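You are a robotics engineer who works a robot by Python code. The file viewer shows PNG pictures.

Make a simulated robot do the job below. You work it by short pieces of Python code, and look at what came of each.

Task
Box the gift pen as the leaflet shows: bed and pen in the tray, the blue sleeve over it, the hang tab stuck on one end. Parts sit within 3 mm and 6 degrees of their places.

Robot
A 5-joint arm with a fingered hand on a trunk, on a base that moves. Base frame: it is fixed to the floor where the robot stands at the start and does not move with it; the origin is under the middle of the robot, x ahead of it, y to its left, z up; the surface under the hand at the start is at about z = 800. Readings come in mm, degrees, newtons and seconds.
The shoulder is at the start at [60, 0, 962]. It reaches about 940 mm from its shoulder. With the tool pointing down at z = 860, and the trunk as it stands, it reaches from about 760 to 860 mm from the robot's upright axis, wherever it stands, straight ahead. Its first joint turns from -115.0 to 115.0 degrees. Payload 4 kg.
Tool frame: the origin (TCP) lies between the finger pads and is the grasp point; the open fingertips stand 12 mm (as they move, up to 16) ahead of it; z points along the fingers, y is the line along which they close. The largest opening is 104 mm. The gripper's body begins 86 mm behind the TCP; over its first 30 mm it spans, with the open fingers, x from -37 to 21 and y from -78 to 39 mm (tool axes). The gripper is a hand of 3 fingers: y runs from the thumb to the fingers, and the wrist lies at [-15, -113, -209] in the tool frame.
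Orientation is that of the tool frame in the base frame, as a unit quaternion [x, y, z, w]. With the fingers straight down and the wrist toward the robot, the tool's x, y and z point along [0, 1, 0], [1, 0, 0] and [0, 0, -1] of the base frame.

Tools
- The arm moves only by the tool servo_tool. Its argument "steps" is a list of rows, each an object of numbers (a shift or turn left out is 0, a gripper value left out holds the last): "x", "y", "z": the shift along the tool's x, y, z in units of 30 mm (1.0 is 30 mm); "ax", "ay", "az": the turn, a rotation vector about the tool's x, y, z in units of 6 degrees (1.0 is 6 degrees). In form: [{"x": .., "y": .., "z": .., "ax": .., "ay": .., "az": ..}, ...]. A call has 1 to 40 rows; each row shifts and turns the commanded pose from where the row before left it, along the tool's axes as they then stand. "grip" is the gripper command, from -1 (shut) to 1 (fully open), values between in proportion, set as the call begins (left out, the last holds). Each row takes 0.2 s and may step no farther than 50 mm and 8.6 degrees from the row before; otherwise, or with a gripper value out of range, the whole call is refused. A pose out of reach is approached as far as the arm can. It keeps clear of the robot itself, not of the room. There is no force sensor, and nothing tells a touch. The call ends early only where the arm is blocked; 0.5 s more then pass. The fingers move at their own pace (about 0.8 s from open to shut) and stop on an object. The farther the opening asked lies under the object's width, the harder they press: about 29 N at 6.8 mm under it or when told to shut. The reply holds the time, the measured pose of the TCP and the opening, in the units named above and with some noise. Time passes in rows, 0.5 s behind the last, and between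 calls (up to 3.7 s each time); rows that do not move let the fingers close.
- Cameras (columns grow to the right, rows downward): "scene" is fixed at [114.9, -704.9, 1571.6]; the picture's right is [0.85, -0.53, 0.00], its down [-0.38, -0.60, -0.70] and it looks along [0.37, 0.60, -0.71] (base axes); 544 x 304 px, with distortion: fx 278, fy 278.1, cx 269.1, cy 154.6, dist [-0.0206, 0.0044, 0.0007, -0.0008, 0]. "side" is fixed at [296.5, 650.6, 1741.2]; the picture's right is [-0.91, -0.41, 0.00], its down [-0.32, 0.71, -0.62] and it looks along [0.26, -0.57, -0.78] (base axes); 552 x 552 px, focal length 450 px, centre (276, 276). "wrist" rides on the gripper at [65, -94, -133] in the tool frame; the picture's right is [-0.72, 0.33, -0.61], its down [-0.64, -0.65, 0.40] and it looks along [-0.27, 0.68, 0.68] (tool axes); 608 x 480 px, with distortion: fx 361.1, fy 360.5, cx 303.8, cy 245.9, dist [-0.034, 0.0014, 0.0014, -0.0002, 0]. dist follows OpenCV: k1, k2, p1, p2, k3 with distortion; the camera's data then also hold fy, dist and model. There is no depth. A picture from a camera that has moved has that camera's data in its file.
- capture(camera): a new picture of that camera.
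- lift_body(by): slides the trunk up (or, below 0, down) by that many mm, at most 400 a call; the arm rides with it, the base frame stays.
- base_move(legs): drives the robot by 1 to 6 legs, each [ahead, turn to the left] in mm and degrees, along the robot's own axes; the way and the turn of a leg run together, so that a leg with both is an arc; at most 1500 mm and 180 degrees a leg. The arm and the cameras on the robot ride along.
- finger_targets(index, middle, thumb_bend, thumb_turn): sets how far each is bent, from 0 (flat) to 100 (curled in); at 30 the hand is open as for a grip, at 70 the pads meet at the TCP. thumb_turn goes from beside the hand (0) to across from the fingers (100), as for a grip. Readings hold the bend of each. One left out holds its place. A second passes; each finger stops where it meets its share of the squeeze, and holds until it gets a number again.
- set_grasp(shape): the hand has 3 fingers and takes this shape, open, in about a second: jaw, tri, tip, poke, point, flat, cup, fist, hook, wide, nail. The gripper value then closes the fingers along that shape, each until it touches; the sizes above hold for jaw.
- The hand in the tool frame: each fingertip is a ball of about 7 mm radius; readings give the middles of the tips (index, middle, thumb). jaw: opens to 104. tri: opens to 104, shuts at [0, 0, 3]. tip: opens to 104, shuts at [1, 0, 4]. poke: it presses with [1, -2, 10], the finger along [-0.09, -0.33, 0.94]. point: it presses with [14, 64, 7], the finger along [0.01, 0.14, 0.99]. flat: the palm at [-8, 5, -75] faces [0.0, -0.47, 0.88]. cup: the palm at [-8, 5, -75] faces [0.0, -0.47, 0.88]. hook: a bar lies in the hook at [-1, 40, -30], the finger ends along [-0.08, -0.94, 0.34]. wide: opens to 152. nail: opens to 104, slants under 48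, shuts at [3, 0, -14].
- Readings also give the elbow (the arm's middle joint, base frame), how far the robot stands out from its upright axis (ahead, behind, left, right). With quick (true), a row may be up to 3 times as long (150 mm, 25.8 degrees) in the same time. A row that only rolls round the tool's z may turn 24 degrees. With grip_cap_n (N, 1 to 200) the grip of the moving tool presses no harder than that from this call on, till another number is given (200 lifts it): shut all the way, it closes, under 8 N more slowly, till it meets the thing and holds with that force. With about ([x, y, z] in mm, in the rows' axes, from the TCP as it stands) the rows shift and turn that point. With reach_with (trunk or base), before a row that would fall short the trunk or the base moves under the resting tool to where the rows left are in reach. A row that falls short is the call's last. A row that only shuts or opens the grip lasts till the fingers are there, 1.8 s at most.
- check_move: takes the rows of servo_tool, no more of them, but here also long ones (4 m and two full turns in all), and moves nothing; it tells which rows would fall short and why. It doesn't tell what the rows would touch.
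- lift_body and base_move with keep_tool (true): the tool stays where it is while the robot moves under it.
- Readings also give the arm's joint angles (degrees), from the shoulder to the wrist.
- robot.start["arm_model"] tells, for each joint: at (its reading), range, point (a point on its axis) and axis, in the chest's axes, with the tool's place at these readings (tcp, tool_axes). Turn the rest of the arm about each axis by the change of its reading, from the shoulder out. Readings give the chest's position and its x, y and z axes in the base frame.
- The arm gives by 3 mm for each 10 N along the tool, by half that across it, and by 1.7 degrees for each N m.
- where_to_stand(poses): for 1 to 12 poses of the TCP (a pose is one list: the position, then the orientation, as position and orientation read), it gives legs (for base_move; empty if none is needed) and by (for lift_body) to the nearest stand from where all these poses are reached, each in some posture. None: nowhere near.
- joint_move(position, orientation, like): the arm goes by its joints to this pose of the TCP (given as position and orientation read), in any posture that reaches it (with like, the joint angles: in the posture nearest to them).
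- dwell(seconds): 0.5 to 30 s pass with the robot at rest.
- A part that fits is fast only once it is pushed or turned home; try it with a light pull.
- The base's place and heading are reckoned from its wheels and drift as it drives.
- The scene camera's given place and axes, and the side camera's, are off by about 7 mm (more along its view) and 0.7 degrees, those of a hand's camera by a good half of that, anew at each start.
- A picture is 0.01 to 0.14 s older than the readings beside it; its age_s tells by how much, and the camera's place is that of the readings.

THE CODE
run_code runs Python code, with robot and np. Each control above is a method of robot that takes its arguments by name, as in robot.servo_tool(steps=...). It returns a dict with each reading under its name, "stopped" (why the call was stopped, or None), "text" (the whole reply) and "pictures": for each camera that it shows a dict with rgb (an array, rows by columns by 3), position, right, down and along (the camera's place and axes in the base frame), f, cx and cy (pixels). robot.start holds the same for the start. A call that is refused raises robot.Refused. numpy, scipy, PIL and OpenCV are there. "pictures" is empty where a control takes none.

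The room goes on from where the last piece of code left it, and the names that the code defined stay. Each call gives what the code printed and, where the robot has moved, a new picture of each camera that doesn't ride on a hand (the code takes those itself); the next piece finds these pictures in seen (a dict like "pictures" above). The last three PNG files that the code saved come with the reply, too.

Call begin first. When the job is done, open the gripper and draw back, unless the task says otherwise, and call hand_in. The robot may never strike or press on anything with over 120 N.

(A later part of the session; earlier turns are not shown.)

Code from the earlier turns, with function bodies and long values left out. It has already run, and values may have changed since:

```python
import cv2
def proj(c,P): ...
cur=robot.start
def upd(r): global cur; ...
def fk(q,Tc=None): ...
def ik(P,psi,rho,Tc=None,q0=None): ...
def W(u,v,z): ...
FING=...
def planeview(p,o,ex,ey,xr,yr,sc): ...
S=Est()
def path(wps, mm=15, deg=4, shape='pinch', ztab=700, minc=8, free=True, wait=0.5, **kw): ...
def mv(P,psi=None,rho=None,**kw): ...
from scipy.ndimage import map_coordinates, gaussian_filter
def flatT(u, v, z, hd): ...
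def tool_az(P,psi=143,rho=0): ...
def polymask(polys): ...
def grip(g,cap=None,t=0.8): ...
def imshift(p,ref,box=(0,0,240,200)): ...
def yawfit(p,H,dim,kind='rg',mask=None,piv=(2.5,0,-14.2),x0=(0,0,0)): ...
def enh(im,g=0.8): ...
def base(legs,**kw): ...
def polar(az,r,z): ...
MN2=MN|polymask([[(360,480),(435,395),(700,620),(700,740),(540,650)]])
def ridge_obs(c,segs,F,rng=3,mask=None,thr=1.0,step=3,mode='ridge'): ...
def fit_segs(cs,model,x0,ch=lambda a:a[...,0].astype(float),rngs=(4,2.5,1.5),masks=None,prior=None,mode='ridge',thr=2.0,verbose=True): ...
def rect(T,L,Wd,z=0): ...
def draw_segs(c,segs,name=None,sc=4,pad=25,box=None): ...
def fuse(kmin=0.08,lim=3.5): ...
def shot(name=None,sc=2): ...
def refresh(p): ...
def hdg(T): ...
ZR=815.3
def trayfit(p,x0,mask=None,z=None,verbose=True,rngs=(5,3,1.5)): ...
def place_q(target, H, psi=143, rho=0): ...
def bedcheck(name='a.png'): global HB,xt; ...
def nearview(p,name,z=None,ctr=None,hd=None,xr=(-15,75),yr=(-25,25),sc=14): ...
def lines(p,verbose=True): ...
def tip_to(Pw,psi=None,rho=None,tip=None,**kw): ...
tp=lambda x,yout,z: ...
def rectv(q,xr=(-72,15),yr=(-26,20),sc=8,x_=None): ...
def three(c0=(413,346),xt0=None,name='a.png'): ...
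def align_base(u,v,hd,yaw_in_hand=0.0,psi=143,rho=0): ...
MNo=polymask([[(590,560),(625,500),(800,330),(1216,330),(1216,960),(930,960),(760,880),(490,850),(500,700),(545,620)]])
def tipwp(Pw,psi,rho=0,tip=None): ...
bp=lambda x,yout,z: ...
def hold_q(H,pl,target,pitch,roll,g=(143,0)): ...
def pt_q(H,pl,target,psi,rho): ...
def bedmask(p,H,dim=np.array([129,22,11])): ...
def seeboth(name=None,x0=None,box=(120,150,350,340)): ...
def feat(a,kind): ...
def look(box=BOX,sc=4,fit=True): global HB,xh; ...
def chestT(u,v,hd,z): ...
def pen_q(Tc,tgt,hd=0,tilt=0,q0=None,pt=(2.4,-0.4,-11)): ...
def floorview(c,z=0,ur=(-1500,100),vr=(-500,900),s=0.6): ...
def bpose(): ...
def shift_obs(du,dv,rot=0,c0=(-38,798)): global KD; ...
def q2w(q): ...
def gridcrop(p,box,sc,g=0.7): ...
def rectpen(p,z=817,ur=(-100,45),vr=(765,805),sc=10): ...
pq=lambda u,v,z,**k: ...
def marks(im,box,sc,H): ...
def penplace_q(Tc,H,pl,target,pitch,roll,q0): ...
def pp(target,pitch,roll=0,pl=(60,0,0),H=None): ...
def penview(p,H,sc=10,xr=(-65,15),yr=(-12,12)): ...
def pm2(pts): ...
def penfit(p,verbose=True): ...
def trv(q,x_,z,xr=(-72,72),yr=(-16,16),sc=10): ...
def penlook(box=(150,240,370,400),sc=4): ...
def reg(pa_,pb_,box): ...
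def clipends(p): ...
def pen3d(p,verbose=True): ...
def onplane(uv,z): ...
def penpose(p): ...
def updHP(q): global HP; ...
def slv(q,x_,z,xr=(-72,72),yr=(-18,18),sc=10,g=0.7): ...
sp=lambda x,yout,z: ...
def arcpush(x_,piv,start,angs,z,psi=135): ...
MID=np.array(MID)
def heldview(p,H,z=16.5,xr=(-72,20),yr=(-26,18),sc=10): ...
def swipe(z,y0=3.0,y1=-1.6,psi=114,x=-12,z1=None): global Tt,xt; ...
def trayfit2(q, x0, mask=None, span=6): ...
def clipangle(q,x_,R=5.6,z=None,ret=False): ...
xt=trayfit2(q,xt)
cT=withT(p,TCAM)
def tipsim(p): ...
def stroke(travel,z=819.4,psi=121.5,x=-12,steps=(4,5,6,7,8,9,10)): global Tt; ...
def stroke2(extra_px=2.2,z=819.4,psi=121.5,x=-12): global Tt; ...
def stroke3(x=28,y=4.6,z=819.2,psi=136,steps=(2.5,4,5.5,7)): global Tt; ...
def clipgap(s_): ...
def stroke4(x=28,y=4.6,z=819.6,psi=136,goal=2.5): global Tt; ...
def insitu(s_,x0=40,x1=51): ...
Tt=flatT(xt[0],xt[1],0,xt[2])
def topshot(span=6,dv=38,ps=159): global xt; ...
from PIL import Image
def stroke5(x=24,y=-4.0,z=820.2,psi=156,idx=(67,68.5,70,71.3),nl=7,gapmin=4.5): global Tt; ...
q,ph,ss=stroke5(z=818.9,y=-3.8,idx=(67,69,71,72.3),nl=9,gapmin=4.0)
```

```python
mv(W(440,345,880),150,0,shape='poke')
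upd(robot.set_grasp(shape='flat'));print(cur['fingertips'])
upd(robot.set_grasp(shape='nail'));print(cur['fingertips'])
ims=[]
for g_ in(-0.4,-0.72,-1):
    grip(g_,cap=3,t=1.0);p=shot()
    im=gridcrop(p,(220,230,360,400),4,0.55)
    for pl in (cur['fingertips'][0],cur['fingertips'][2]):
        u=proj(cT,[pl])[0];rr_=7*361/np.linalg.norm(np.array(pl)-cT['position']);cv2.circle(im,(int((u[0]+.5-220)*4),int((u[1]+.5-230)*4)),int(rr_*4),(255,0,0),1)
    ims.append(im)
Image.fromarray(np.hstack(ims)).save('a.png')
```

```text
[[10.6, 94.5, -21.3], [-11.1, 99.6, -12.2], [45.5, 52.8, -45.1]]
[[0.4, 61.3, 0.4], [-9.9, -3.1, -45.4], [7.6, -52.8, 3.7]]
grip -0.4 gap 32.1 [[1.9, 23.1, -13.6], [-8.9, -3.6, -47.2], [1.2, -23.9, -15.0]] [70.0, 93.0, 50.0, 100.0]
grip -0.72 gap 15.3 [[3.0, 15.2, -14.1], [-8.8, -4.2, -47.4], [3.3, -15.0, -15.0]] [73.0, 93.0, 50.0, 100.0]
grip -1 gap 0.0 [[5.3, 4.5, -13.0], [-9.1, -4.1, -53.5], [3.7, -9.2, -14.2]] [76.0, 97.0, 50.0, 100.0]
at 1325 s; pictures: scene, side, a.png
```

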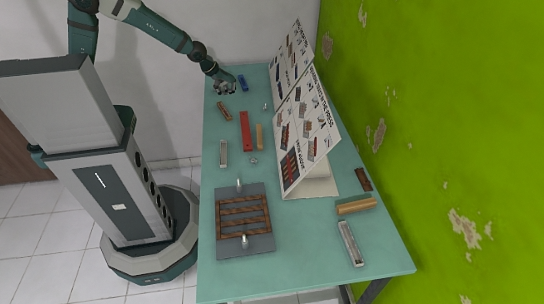

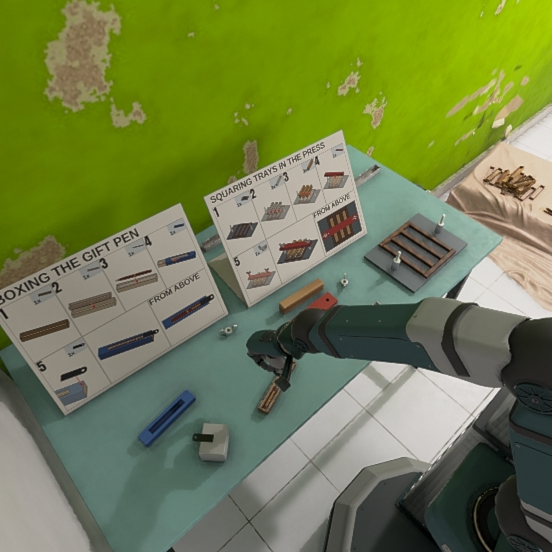

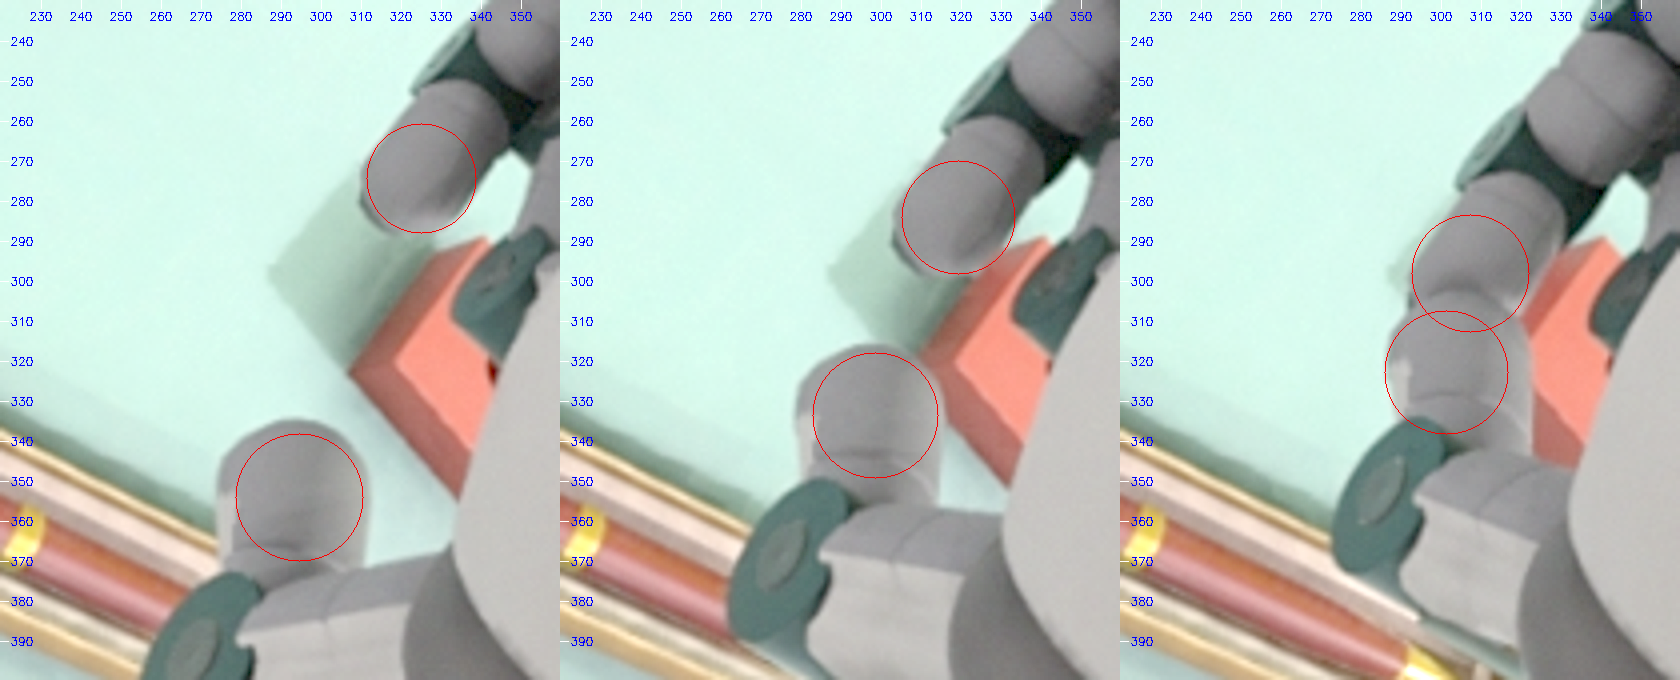

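```python
upd(robot.set_grasp(shape='flat'));upd(robot.set_grasp(shape='jaw'));grip(0.0,cap=3);
upd(robot.finger_targets(index=72,middle=45,thumb_bend=35));print(cur['bend'],cur['fingertips'])
upd(robot.finger_targets(index=69));print(cur['bend'],cur['fingertips'])
for m_ in(48,51,54,57,45):
    upd(robot.finger_targets(middle=m_));print(cur['bend'],cur['fingertips'])
p=shot('a.png')
for r_ in(-8,0,8): print(r_,tool_az(W(455,322,820),152,r_))
```

```text
grip 0.0 gap 51.8 [[6.6, 32.8, 4.1], [-11.2, 33.2, 4.0], [0.0, -33.9, 2.1]] [50.0, 50.0, 51.0, 100.0]
[52.0, 45.0, 45.0, 100.0] [[8.2, 29.4, 4.2], [-11.0, 39.1, 4.1], [-2.0, -39.6, 2.0]]
[56.0, 45.0, 45.0, 100.0] [[8.0, 26.1, 4.2], [-11.0, 39.1, 4.1], [-0.3, -39.9, 2.2]]
[58.0, 48.0, 45.0, 100.0] [[6.9, 21.9, 4.3], [-11.7, 36.2, 4.2], [-2.5, -39.8, 2.9]]
[61.0, 51.0, 45.0, 100.0] [[7.6, 19.2, 3.9], [-10.5, 31.2, 4.1], [-0.5, -39.6, 3.0]]
[64.0, 54.0, 46.0, 100.0] [[7.4, 14.5, 3.9], [-10.2, 28.1, 3.6], [-0.5, -39.6, 3.0]]
[66.0, 56.0, 46.0, 100.0] [[6.8, 11.3, 4.4], [-11.0, 25.9, 4.1], [-0.5, -39.6, 3.0]]
[69.0, 50.0, 46.0, 100.0] [[5.7, 8.7, 3.2], [-11.1, 32.7, 4.9], [-0.5, -39.6, 3.0]]
-8 -19.06625849716019
0 -11.387573621508848
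8 -3.74389560760104
at 1338 s; pictures: scene, side, a.png
```

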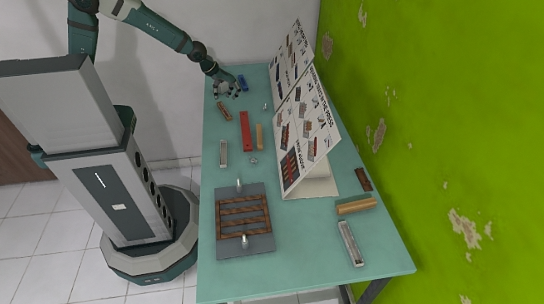

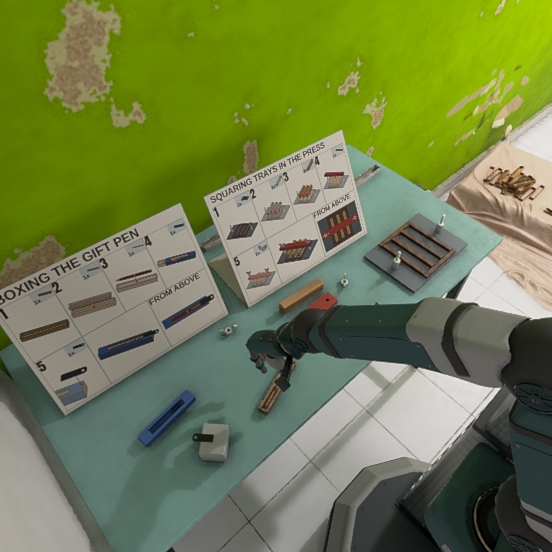

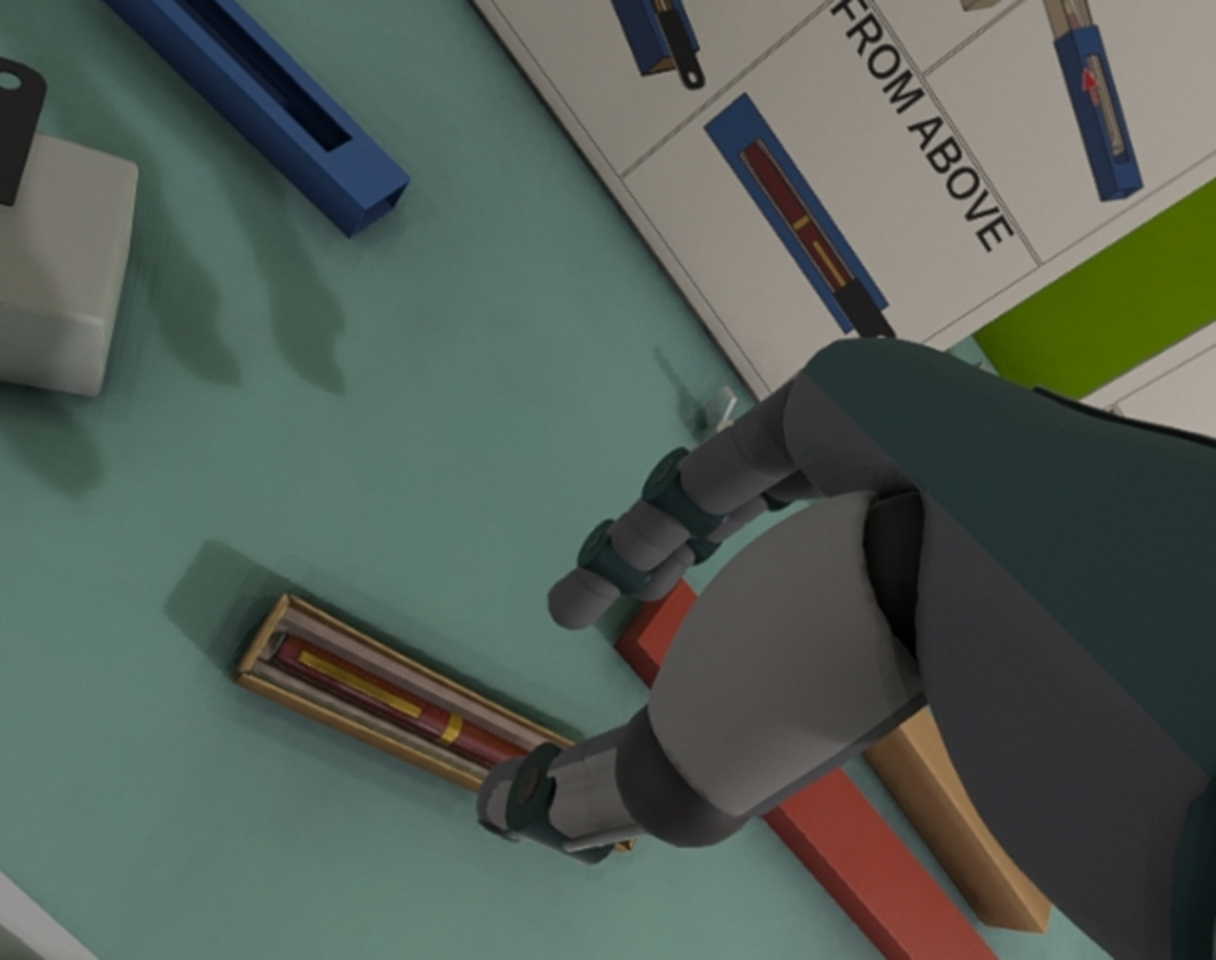

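```python
upd(robot.dwell(seconds=3));print(cur['bend'],cur['fingertips'])
def sheet(ss,name='b.png',xr=(-72,-10),yr=(-18,14),n=3,sc=7):
    ims=[trv(s_,xt,ZR-2,xr=xr,yr=yr,sc=sc) for s_ in ss]
    while len(ims)%n: ims.append(ims[0]*0)
    Image.fromarray(np.vstack([np.hstack(ims[i:i+n]) for i in range(0,len(ims),n)])).save(name)
Tt=flatT(xt[0],xt[1],0,xt[2]);ti=np.array([6.0,8.2,4.0]);psi,rho=153,-10
P,_,_=tipwp(tp(30,-4,819),psi,rho,ti);T=fk(ik(P,psi,rho,S.Tc,S.q)[0],S.Tc)
for f_ in ([-11,39,4],[-11,31,4],[0,-53,2]): print((np.linalg.inv(Tt)@T@np.r_[f_,1]).round(1))
tip_to(tp(30,-4,838),psi,rho,tip=ti,shape='poke',deg=4,wait=0)
ss=[]
for z in(824,821,820,819.2):
    path([tipwp(tp(30,-4,z),psi,rho,ti)],mm=2,shape='poke',free=(z>822));ss.append(shot());print(z,S.e,cur['fingertips'][0])
sheet(ss,n=2,sc=10)
```

```text
[69.0, 45.0, 46.0, 100.0] [[5.7, 8.7, 3.2], [-10.8, 39.0, 4.1], [-0.5, -39.6, 3.0]]
[ 13.6 -26.8 814.8   1. ]
[ 13.5 -19.  816.3   1. ]
[ 23.1  63.7 832.4   1. ]
824 [-0.48 -0.69 -1.43] [5.7, 8.7, 3.2]
821 [-0.02 -0.09 -0.74] [5.9, 7.1, 4.2]
820 [-0.17 -0.01 -0.25] [6.4, 7.7, 4.2]
819.2 [-0.08 -0.06 -0.28] [6.4, 6.9, 2.5]
at 1348 s; pictures: scene, side, b.png
```

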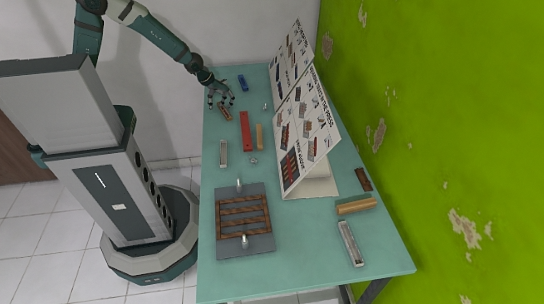

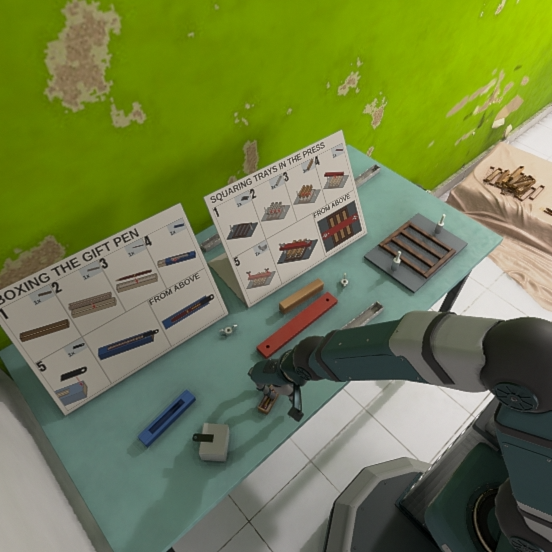

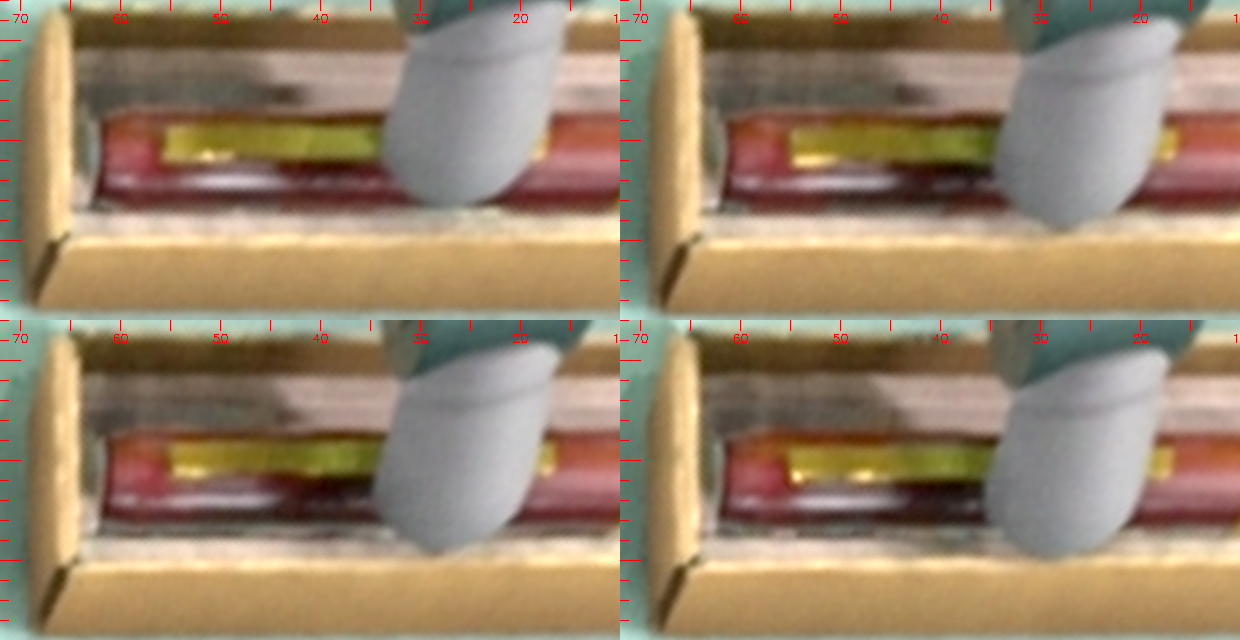

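```python
def cg(s_,x0=42,x1=52):
    T=flatT(xt[0],xt[1],ZR-2,xt[2]);sc=20;im=planeview(s_,T[:3,3],-T[:3,0],-T[:3,1],(-x1,-x0),(-22,14),sc).astype(float).mean(1);ys=14-np.arange(len(im))/sc
    yel=gaussian_filter(im[:,1]-im[:,2],4);m=(ys>-7)&(ys<6);k=np.argmax(np.where(m,yel,-99));hi=yel[k];w=np.clip(yel/hi-0.4,0,0.3)*(np.abs(ys-ys[k])<3.5);yc=w@ys/w.sum()
    f=gaussian_filter(np.log((im[:,0]+5)/(im[:,2]+5)),4);g=np.gradient(f);m=(ys<yc-7.5)&(ys>yc-14);k=np.argmax(np.where(m,g,-9));ww=np.clip(g[k-14:k+15]-0.4*g[k],0,None);yr=ww@ys[k-14:k+15]/ww.sum()
    return round(float(yc),2),round(float(yr),2),round(float(yc-yr),2)
print([cg(s_) for s_ in ss]);g0_=cg(ss[-1])[2];s2=[ss[-1]]
upd(robot.finger_targets(middle=48))
for m_ in(50,51,52,53,54):
    upd(robot.finger_targets(middle=m_));s_=shot();s2.append(s_);r_=cg(s_);print(m_,cur['fingertips'][:2],r_)
    if r_[2]-g0_>0.35: break
sheet(s2,n=2,sc=10)
```

```text
[(0.01, -10.52, 10.53), (-0.12, -10.66, 10.54), (0.38, -10.95, 11.33), (-0.26, -10.92, 10.66)]
50 [[6.0, 7.3, 4.0], [-10.9, 32.9, 4.7]] (0.54, -10.59, 11.13)
at 1350 s; pictures: scene, side, b.png
```

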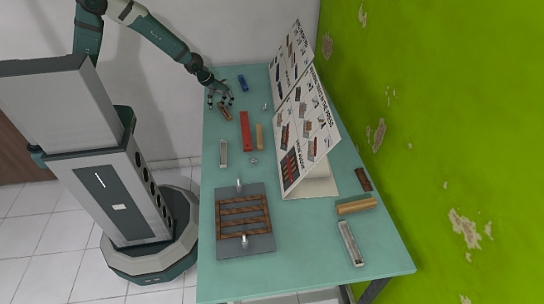

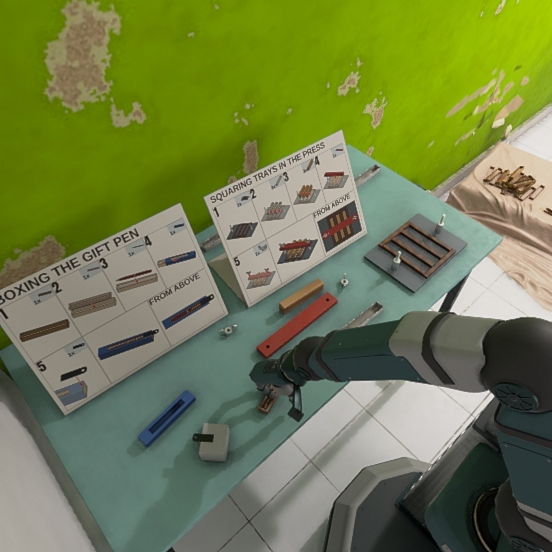

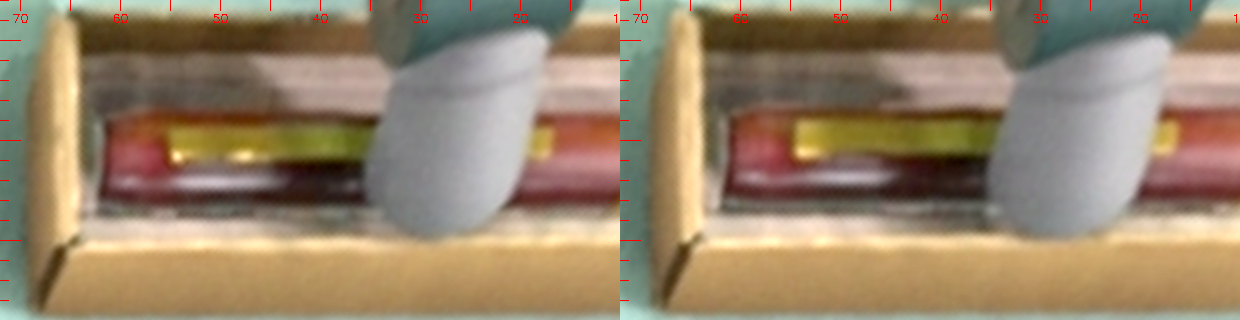

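```python
s2=[]
for m_ in(51,52,53,54,55,56):
    upd(robot.finger_targets(middle=m_));s_=shot();s2.append(s_);r_=cg(s_);print(m_,cur['fingertips'][:2],r_)
    if r_[2]>12.1: break
sheet(s2,n=2,sc=10)
```

```text
51 [[6.0, 7.3, 4.0], [-10.7, 31.9, 4.2]] (0.52, -10.6, 11.12)
52 [[6.0, 7.3, 4.0], [-11.2, 31.4, 4.5]] (0.32, -10.78, 11.1)
53 [[5.9, 6.0, 2.7], [-10.7, 30.4, 3.8]] (-0.04, -11.06, 11.02)
54 [[5.9, 6.0, 2.7], [-10.7, 30.4, 3.8]] (-0.03, -11.03, 11.0)
55 [[5.9, 6.0, 2.7], [-10.7, 30.4, 3.8]] (-0.02, -11.03, 11.0)
56 [[5.9, 6.0, 2.7], [-10.7, 30.4, 3.8]] (-0.0, -11.01, 11.0)
at 1356 s; pictures: scene, side, b.png
```

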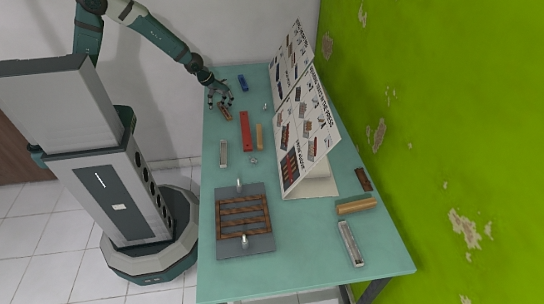

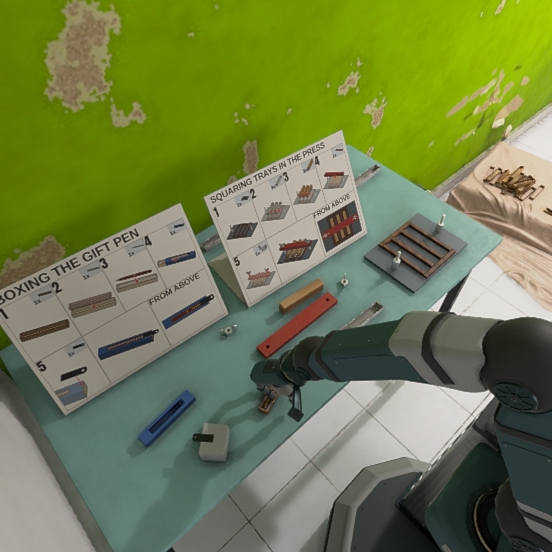

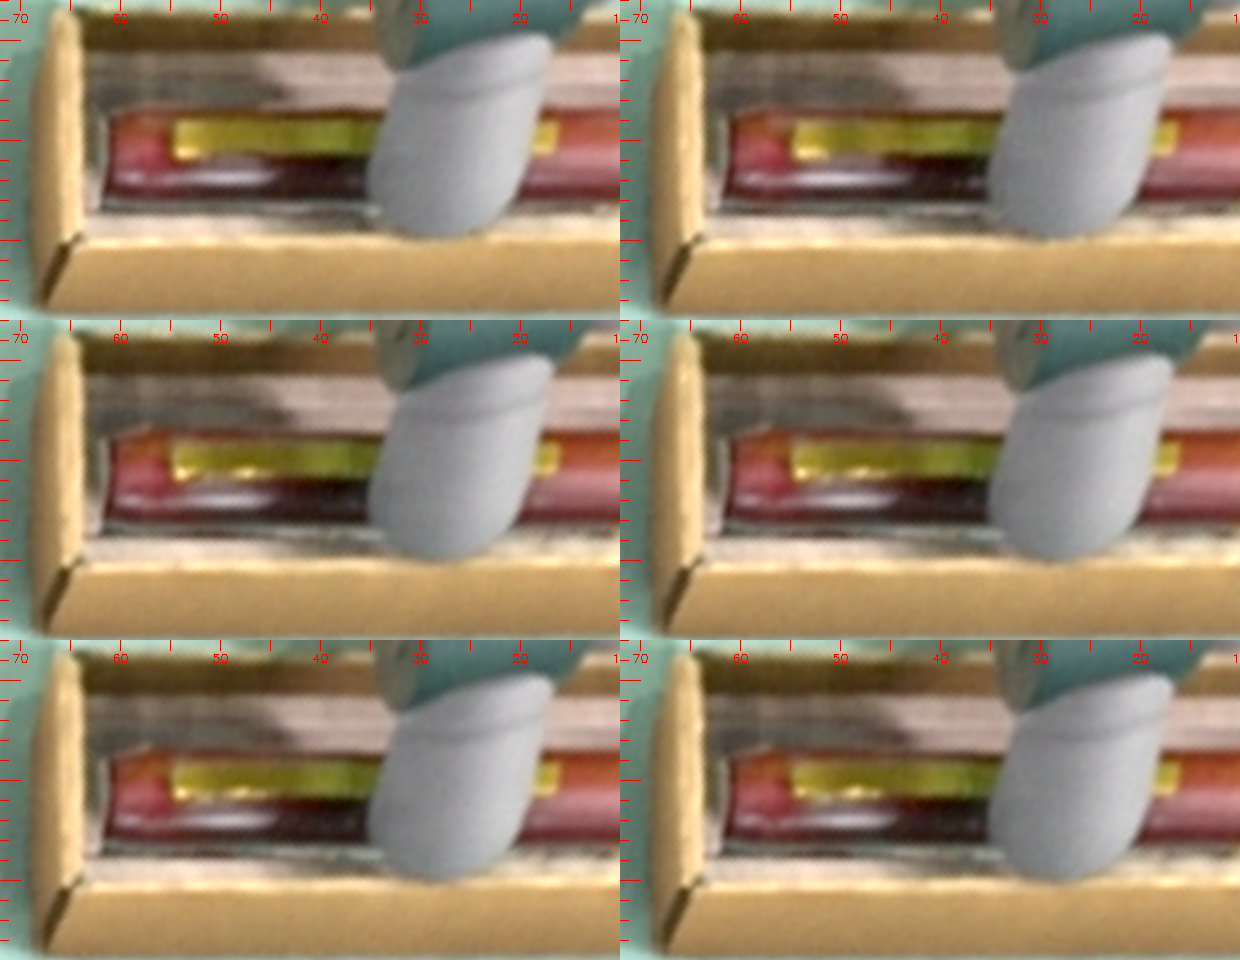

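```python
s2=[];z=819.2
for k in range(1,10):
    z+=0.2;path([tipwp(tp(30,-4,z),psi,rho,ti)],mm=1,shape='poke',free=False,wait=0)
    upd(robot.finger_targets(middle=53.8+0.04*k));s_=shot();s2.append(s_);r_=cg(s_);print(round(z,1),cur['fingertips'][:2],r_)
    if r_[2]>11.9: break
sheet(s2,n=3,sc=7)
```

```text
819.4 [[5.9, 6.0, 2.7], [-10.7, 30.4, 3.8]] (0.1, -10.91, 11.01)
819.6 [[5.6, 6.7, 4.0], [-10.7, 30.4, 3.8]] (0.75, -10.65, 11.4)
819.8 [[5.7, 8.3, 3.9], [-10.7, 30.4, 3.8]] (1.71, -10.64, 12.35)
at 1360 s; pictures: scene, side, b.png
```

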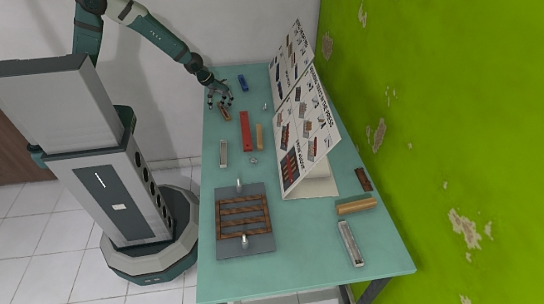

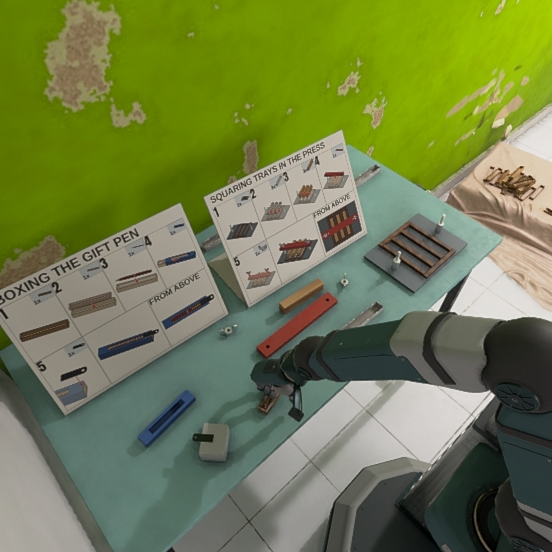

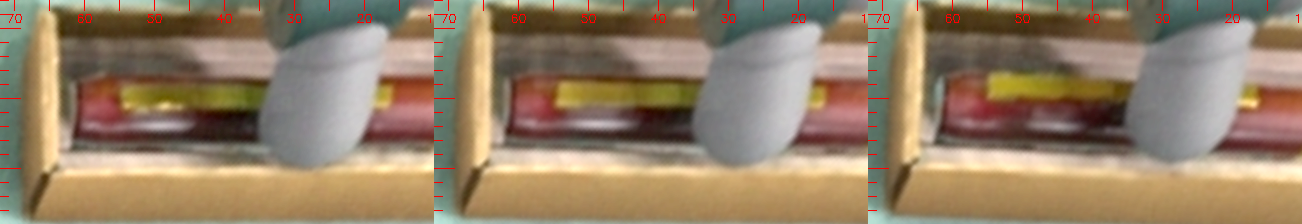

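```python
upd(robot.finger_targets(middle=45));s_=shot();print(cg(s_))
path([tipwp(tp(30,-4,z+4),psi,rho,ti),tipwp(tp(30,-4,z+15),psi,rho,ti),tipwp(tp(30,-4,855),psi,rho,ti)],mm=2,shape='poke',wait=0)
grip(0,cap=12,t=0.2)
upd(robot.set_grasp(shape='flat'));upd(robot.set_grasp(shape='poke'));print(cur['fingertips'])
q,ph=topshot();Image.fromarray(trv(q,xt,ZR-7.9)).save('a.png')
```

```text
(2.12, -10.29, 12.41)
Traceback (most recent call last):
  File "code189", line 3, in <module>
    grip(0,cap=12,t=0.2)
    ~~~~^^^^^^^^^^^^^^^^
  File "code36", line 6, in grip
    upd(robot.servo_tool(steps=[{}],grip=g,**kw));upd(robot.dwell(seconds=t));print('grip',g,'gap',cur['finger_gap'],cur['fingertips'],cur['bend'])
                                                      ~~~~~~~~~~~^^^^^^^^^^^
Refused: 0.2 is not a number from 0.5 to 30
at 1366 s; pictures: scene, side
```

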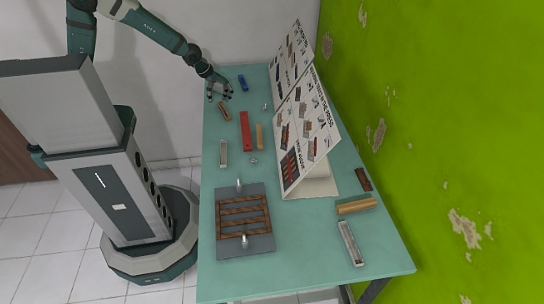

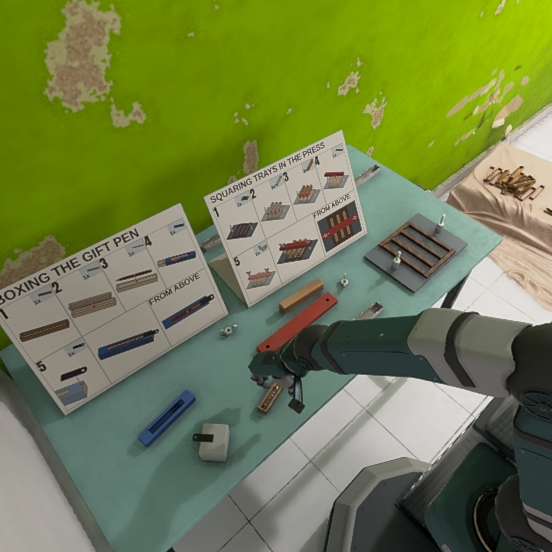

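```python
mv(W(440,350,885),152,0,shape='poke',wait=0)
upd(robot.set_grasp(shape='flat'));upd(robot.set_grasp(shape='poke'));upd(robot.dwell(seconds=1));print(cur['fingertips'])
xt[2]+=2
q,ph=topshot();Image.fromarray(trv(q,xt,ZR-7.9)).save('a.png')
```

```text
[[2.6, 0.2, 3.1], [-8.9, -3.8, -47.6], [6.0, -3.5, -40.6]]
segs [430.33 329.58 -16.  ] n 85 med 0.19
moved [-0.02 -0.6   0.88]
pen y 1.10 (band 1.07) w 8.7 | clip y 1.84 w 3.4 | view 2.2 -> roll 5.3 (by band 5.2)
at 1372 s; pictures: scene, side, a.png
```

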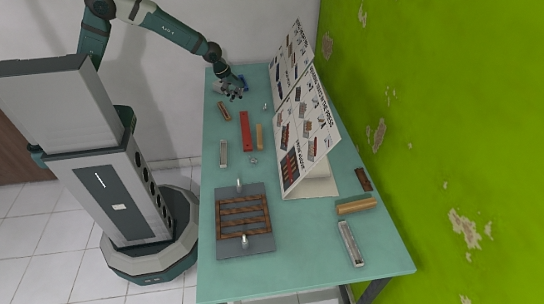

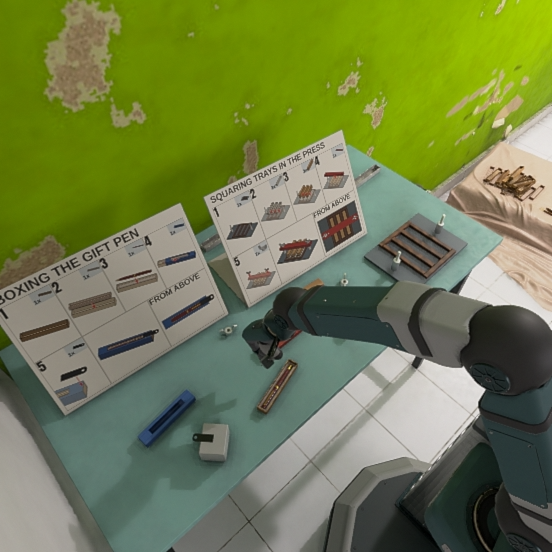

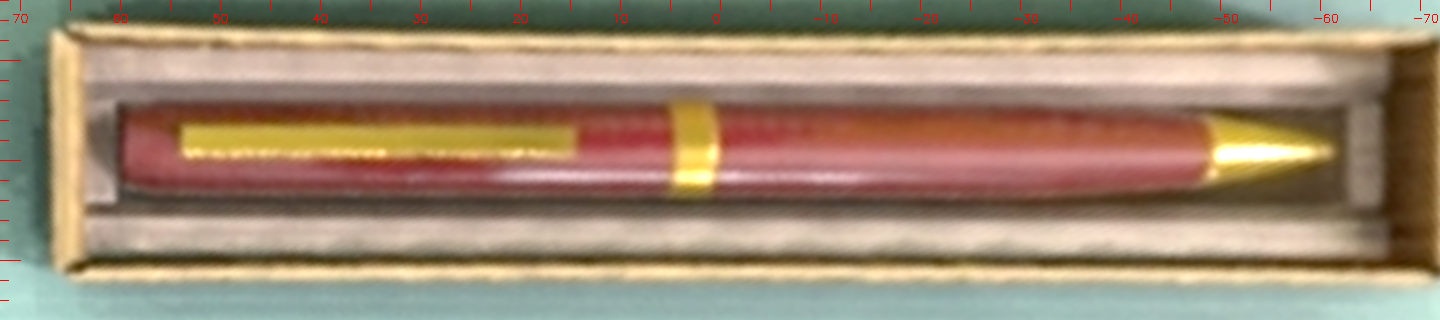

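```python
ims=[]
for dv,ps_ in((25,152),(32,156),(44,162),(52,167)):
    q,ph=topshot(span=2,dv=dv,ps=ps_);ims.append(trv(q,xt,ZR-7.9,yr=(-13,13)))
Image.fromarray(np.vstack(ims)).save('a.png')
```

```text
segs [430.61 328.58 -15.92] n 84 med 0.16
moved [ 0.28 -1.    0.08]
pen y 1.30 (band 1.41) w 8.6 | clip y 2.77 w 3.4 | view 10.8 -> roll 4.1 (by band 2.9)
segs [430.47 328.17 -16.05] n 84 med 0.22
moved [-0.13 -0.41 -0.12]
pen y 1.22 (band 1.27) w 8.6 | clip y 2.30 w 3.4 | view 6.0 -> roll 4.9 (by band 4.2)
segs [431.05 327.86 -15.85] n 98 med 0.25
moved [ 0.58 -0.31  0.2 ]
pen y 1.00 (band 1.07) w 8.6 | clip y 1.49 w 3.5 | view -1.4 -> roll 6.4 (by band 5.4)
segs [430.56 329.81 -15.7 ] n 96 med 0.25
moved [-0.49  1.95  0.14]
pen y 1.05 (band 0.98) w 8.5 | clip y 1.06 w 3.5 | view -6.4 -> roll 6.4 (by band 7.1)
at 1377 s; pictures: scene, side, a.png
```

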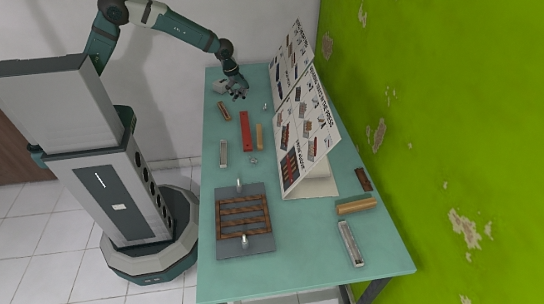

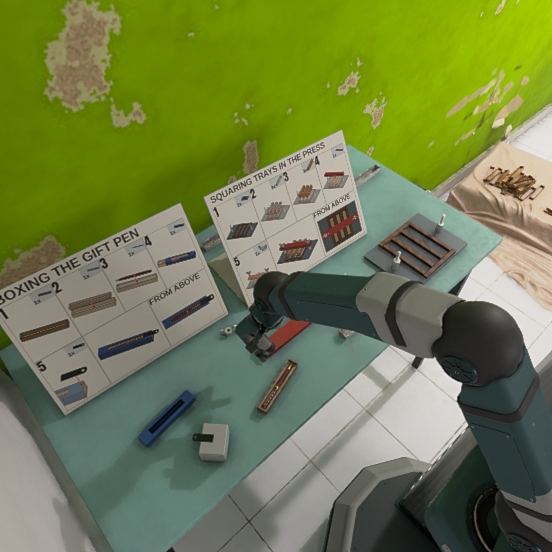

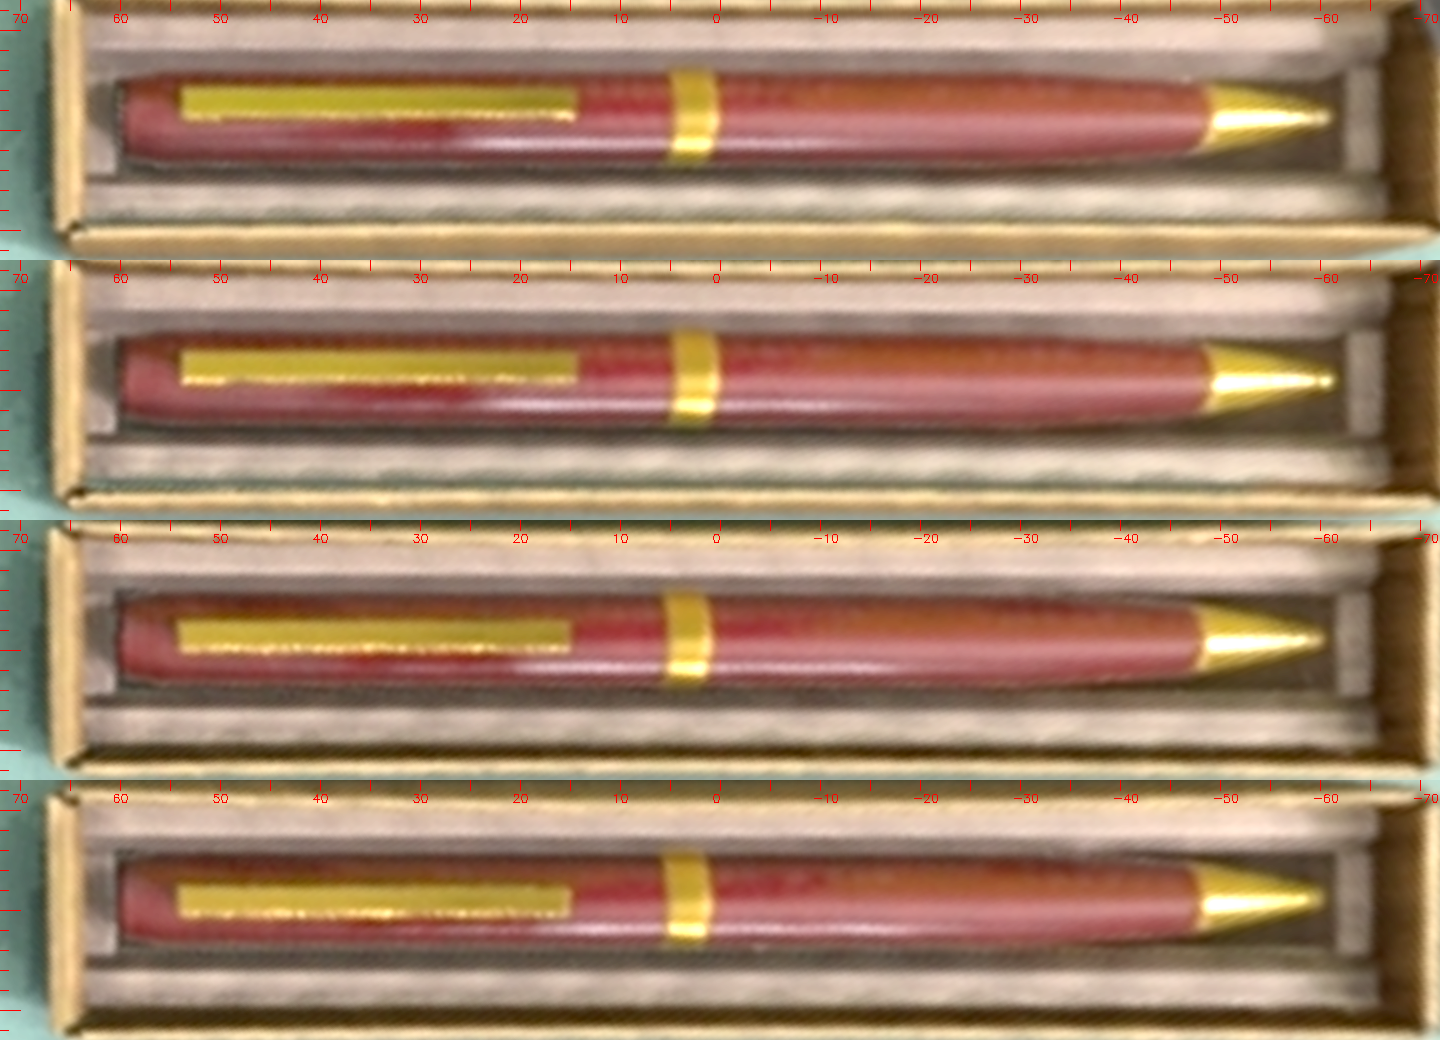

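```python
xt=np.array([430.6,328.8,-15.9])
mv(W(430,332,880),141,0,shape='poke',wait=0)
upd(robot.set_grasp(shape='flat'));upd(robot.set_grasp(shape='jaw'));grip(-0.15,cap=12)
Tt=flatT(xt[0],xt[1],0,xt[2])
from scipy.optimize import brentq
rho=brentq(lambda r_:tool_az(tp(-3,0,814),141,r_)-xt[2],-15,5);print('rho',rho)
tip_to(tp(-3,0,835),141,rho,tip=MID,shape='jaw' if 'jaw' in FING else 'pinch');p=shot('a.png')
x_=trayfit(p,xt,mask=MNo,rngs=(4,2.5,1.5));print(x_-xt, list(FING.keys()))
```

```text
grip -0.15 gap 44.4 [[6.2, 29.4, 4.0], [-10.7, 28.9, 3.0], [0.6, -29.9, 2.8]] [54.0, 53.0, 54.0, 100.0]
rho -9.206574328143702
segs [429.33 328.   -14.94] n 52 med 0.43
[-1.27 -0.8   0.96] ['flat', 'jaw', 'poke', 'pinch', 'nail', 'tip', 'pen']
at 1385 s; pictures: scene, side, a.png
```

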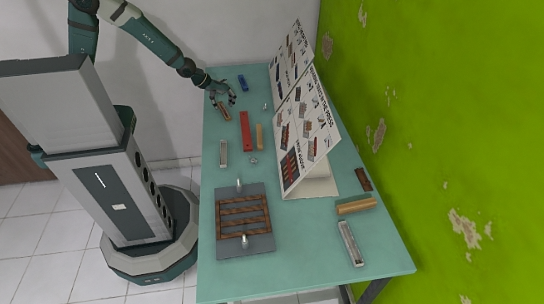

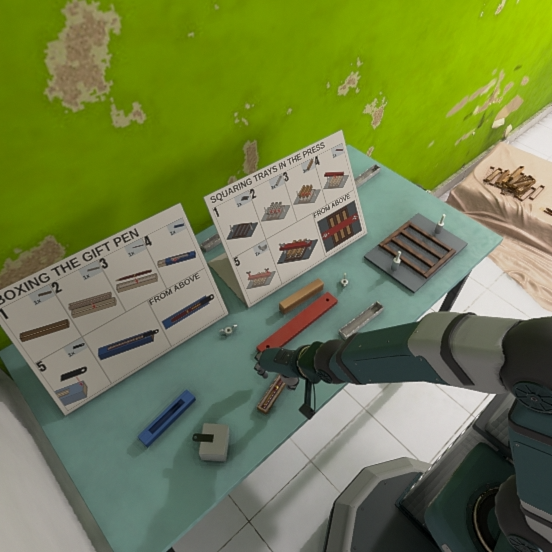

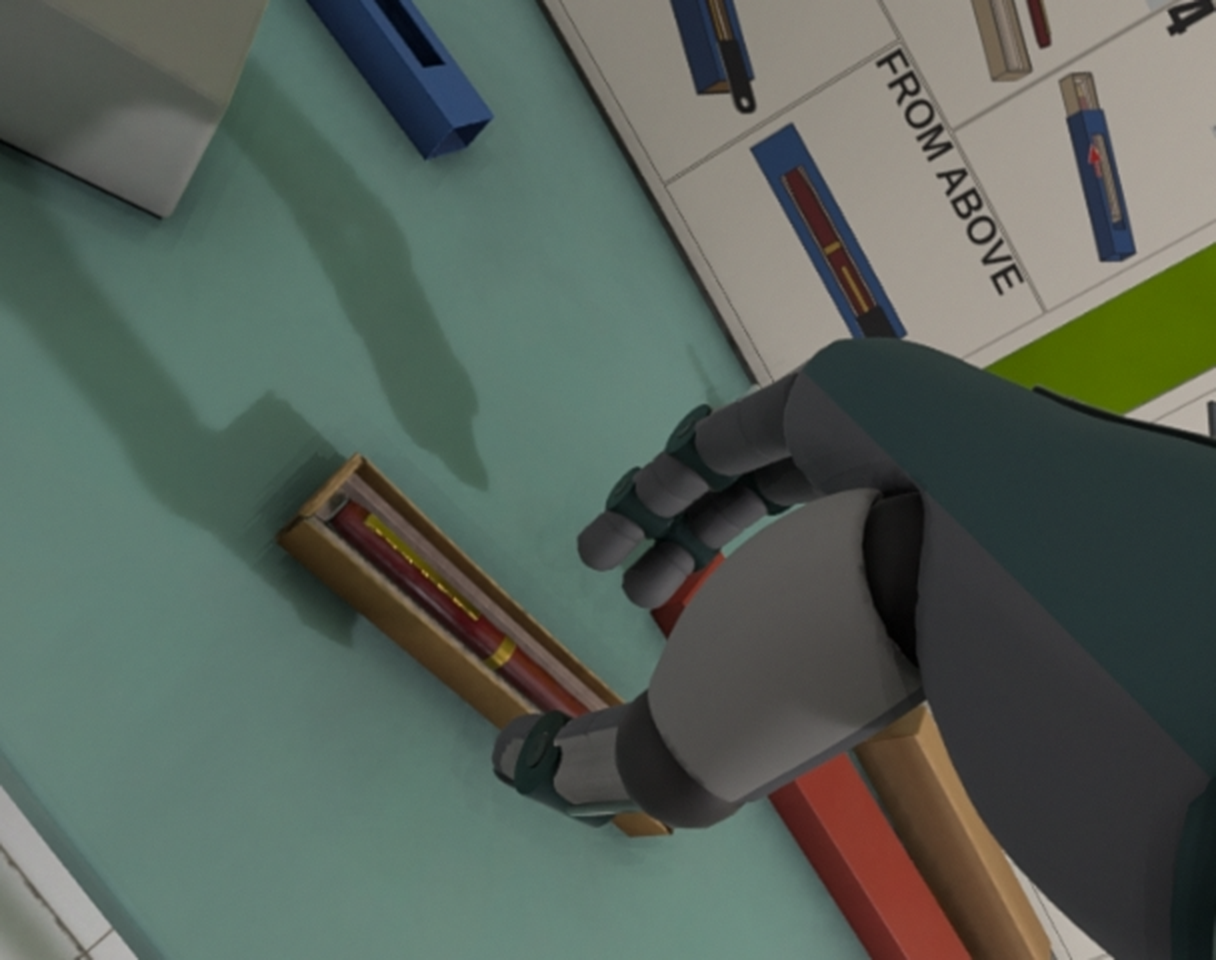

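```python
xt=np.array([430.0,328.4,-15.5]);Tt=flatT(xt[0],xt[1],0,xt[2]);rho=-8.7
path([tipwp(tp(-2.5,0,818),141,rho,MID),tipwp(tp(-2.5,0,810.8),141,rho,MID)],mm=4,shape='jaw');k0=shot()
grip(-0.45,cap=12,t=0.6);grip(-1,cap=4,t=2.0);k1=shot('a.png')
x0_=trayfit(k0,xt,mask=MNo,rngs=(4,2.5,1.5));x1_=trayfit(k1,x0_,mask=MN2,rngs=(5,2.5,1.5))
Image.fromarray(np.vstack([trv(k0,x0_,ZR,yr=(-26,16)),trv(k1,x1_,ZR,yr=(-26,16))])).save('b.png')
```

```text
grip -0.45 gap 29.8 [[6.8, 21.9, 4.7], [-11.4, 21.9, 3.7], [-0.2, -21.8, 3.1]] [59.0, 59.0, 58.0, 100.0]
grip -1 gap 22.2 [[6.6, 16.5, 4.5], [-10.6, 16.2, 4.9], [-0.4, -19.5, 3.6]] [62.0, 62.0, 61.0, 100.0]
segs [429.81 329.85 -15.33] n 44 med 0.13
Traceback (most recent call last):
  File "code193", line 4, in <module>
    x0_=trayfit(k0,xt,mask=MNo,rngs=(4,2.5,1.5));x1_=trayfit(k1,x0_,mask=MN2,rngs=(5,2.5,1.5))
                                                     ~~~~~~~^^^^^^^^^^^^^^^^^^^^^^^^^^^^^^^^^^
  File "code47", line 7, in trayfit
    return fit_segs([p],lambda x,i:rect(flatT(x[0],x[1],ZR if z is None else z,x[2]),*TR),x0,masks=[MN2 if mask is None else mask],verbose=verbose,rngs=rngs)
  File "code44", line 30, in fit_segs
    o=least_squares(res,x,loss='cauchy',f_scale=0.5);x=o.x
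  File "code44", line 29, in res
    return np.concatenate(r+([prior(x)] if prior else []))
           ~~~~~~~~~~~~~~^^^^^^^^^^^^^^^^^^^^^^^^^^^^^^^^^
ValueError: need at least one array to concatenate
at 1392 s; pictures: scene, side, a.png
```

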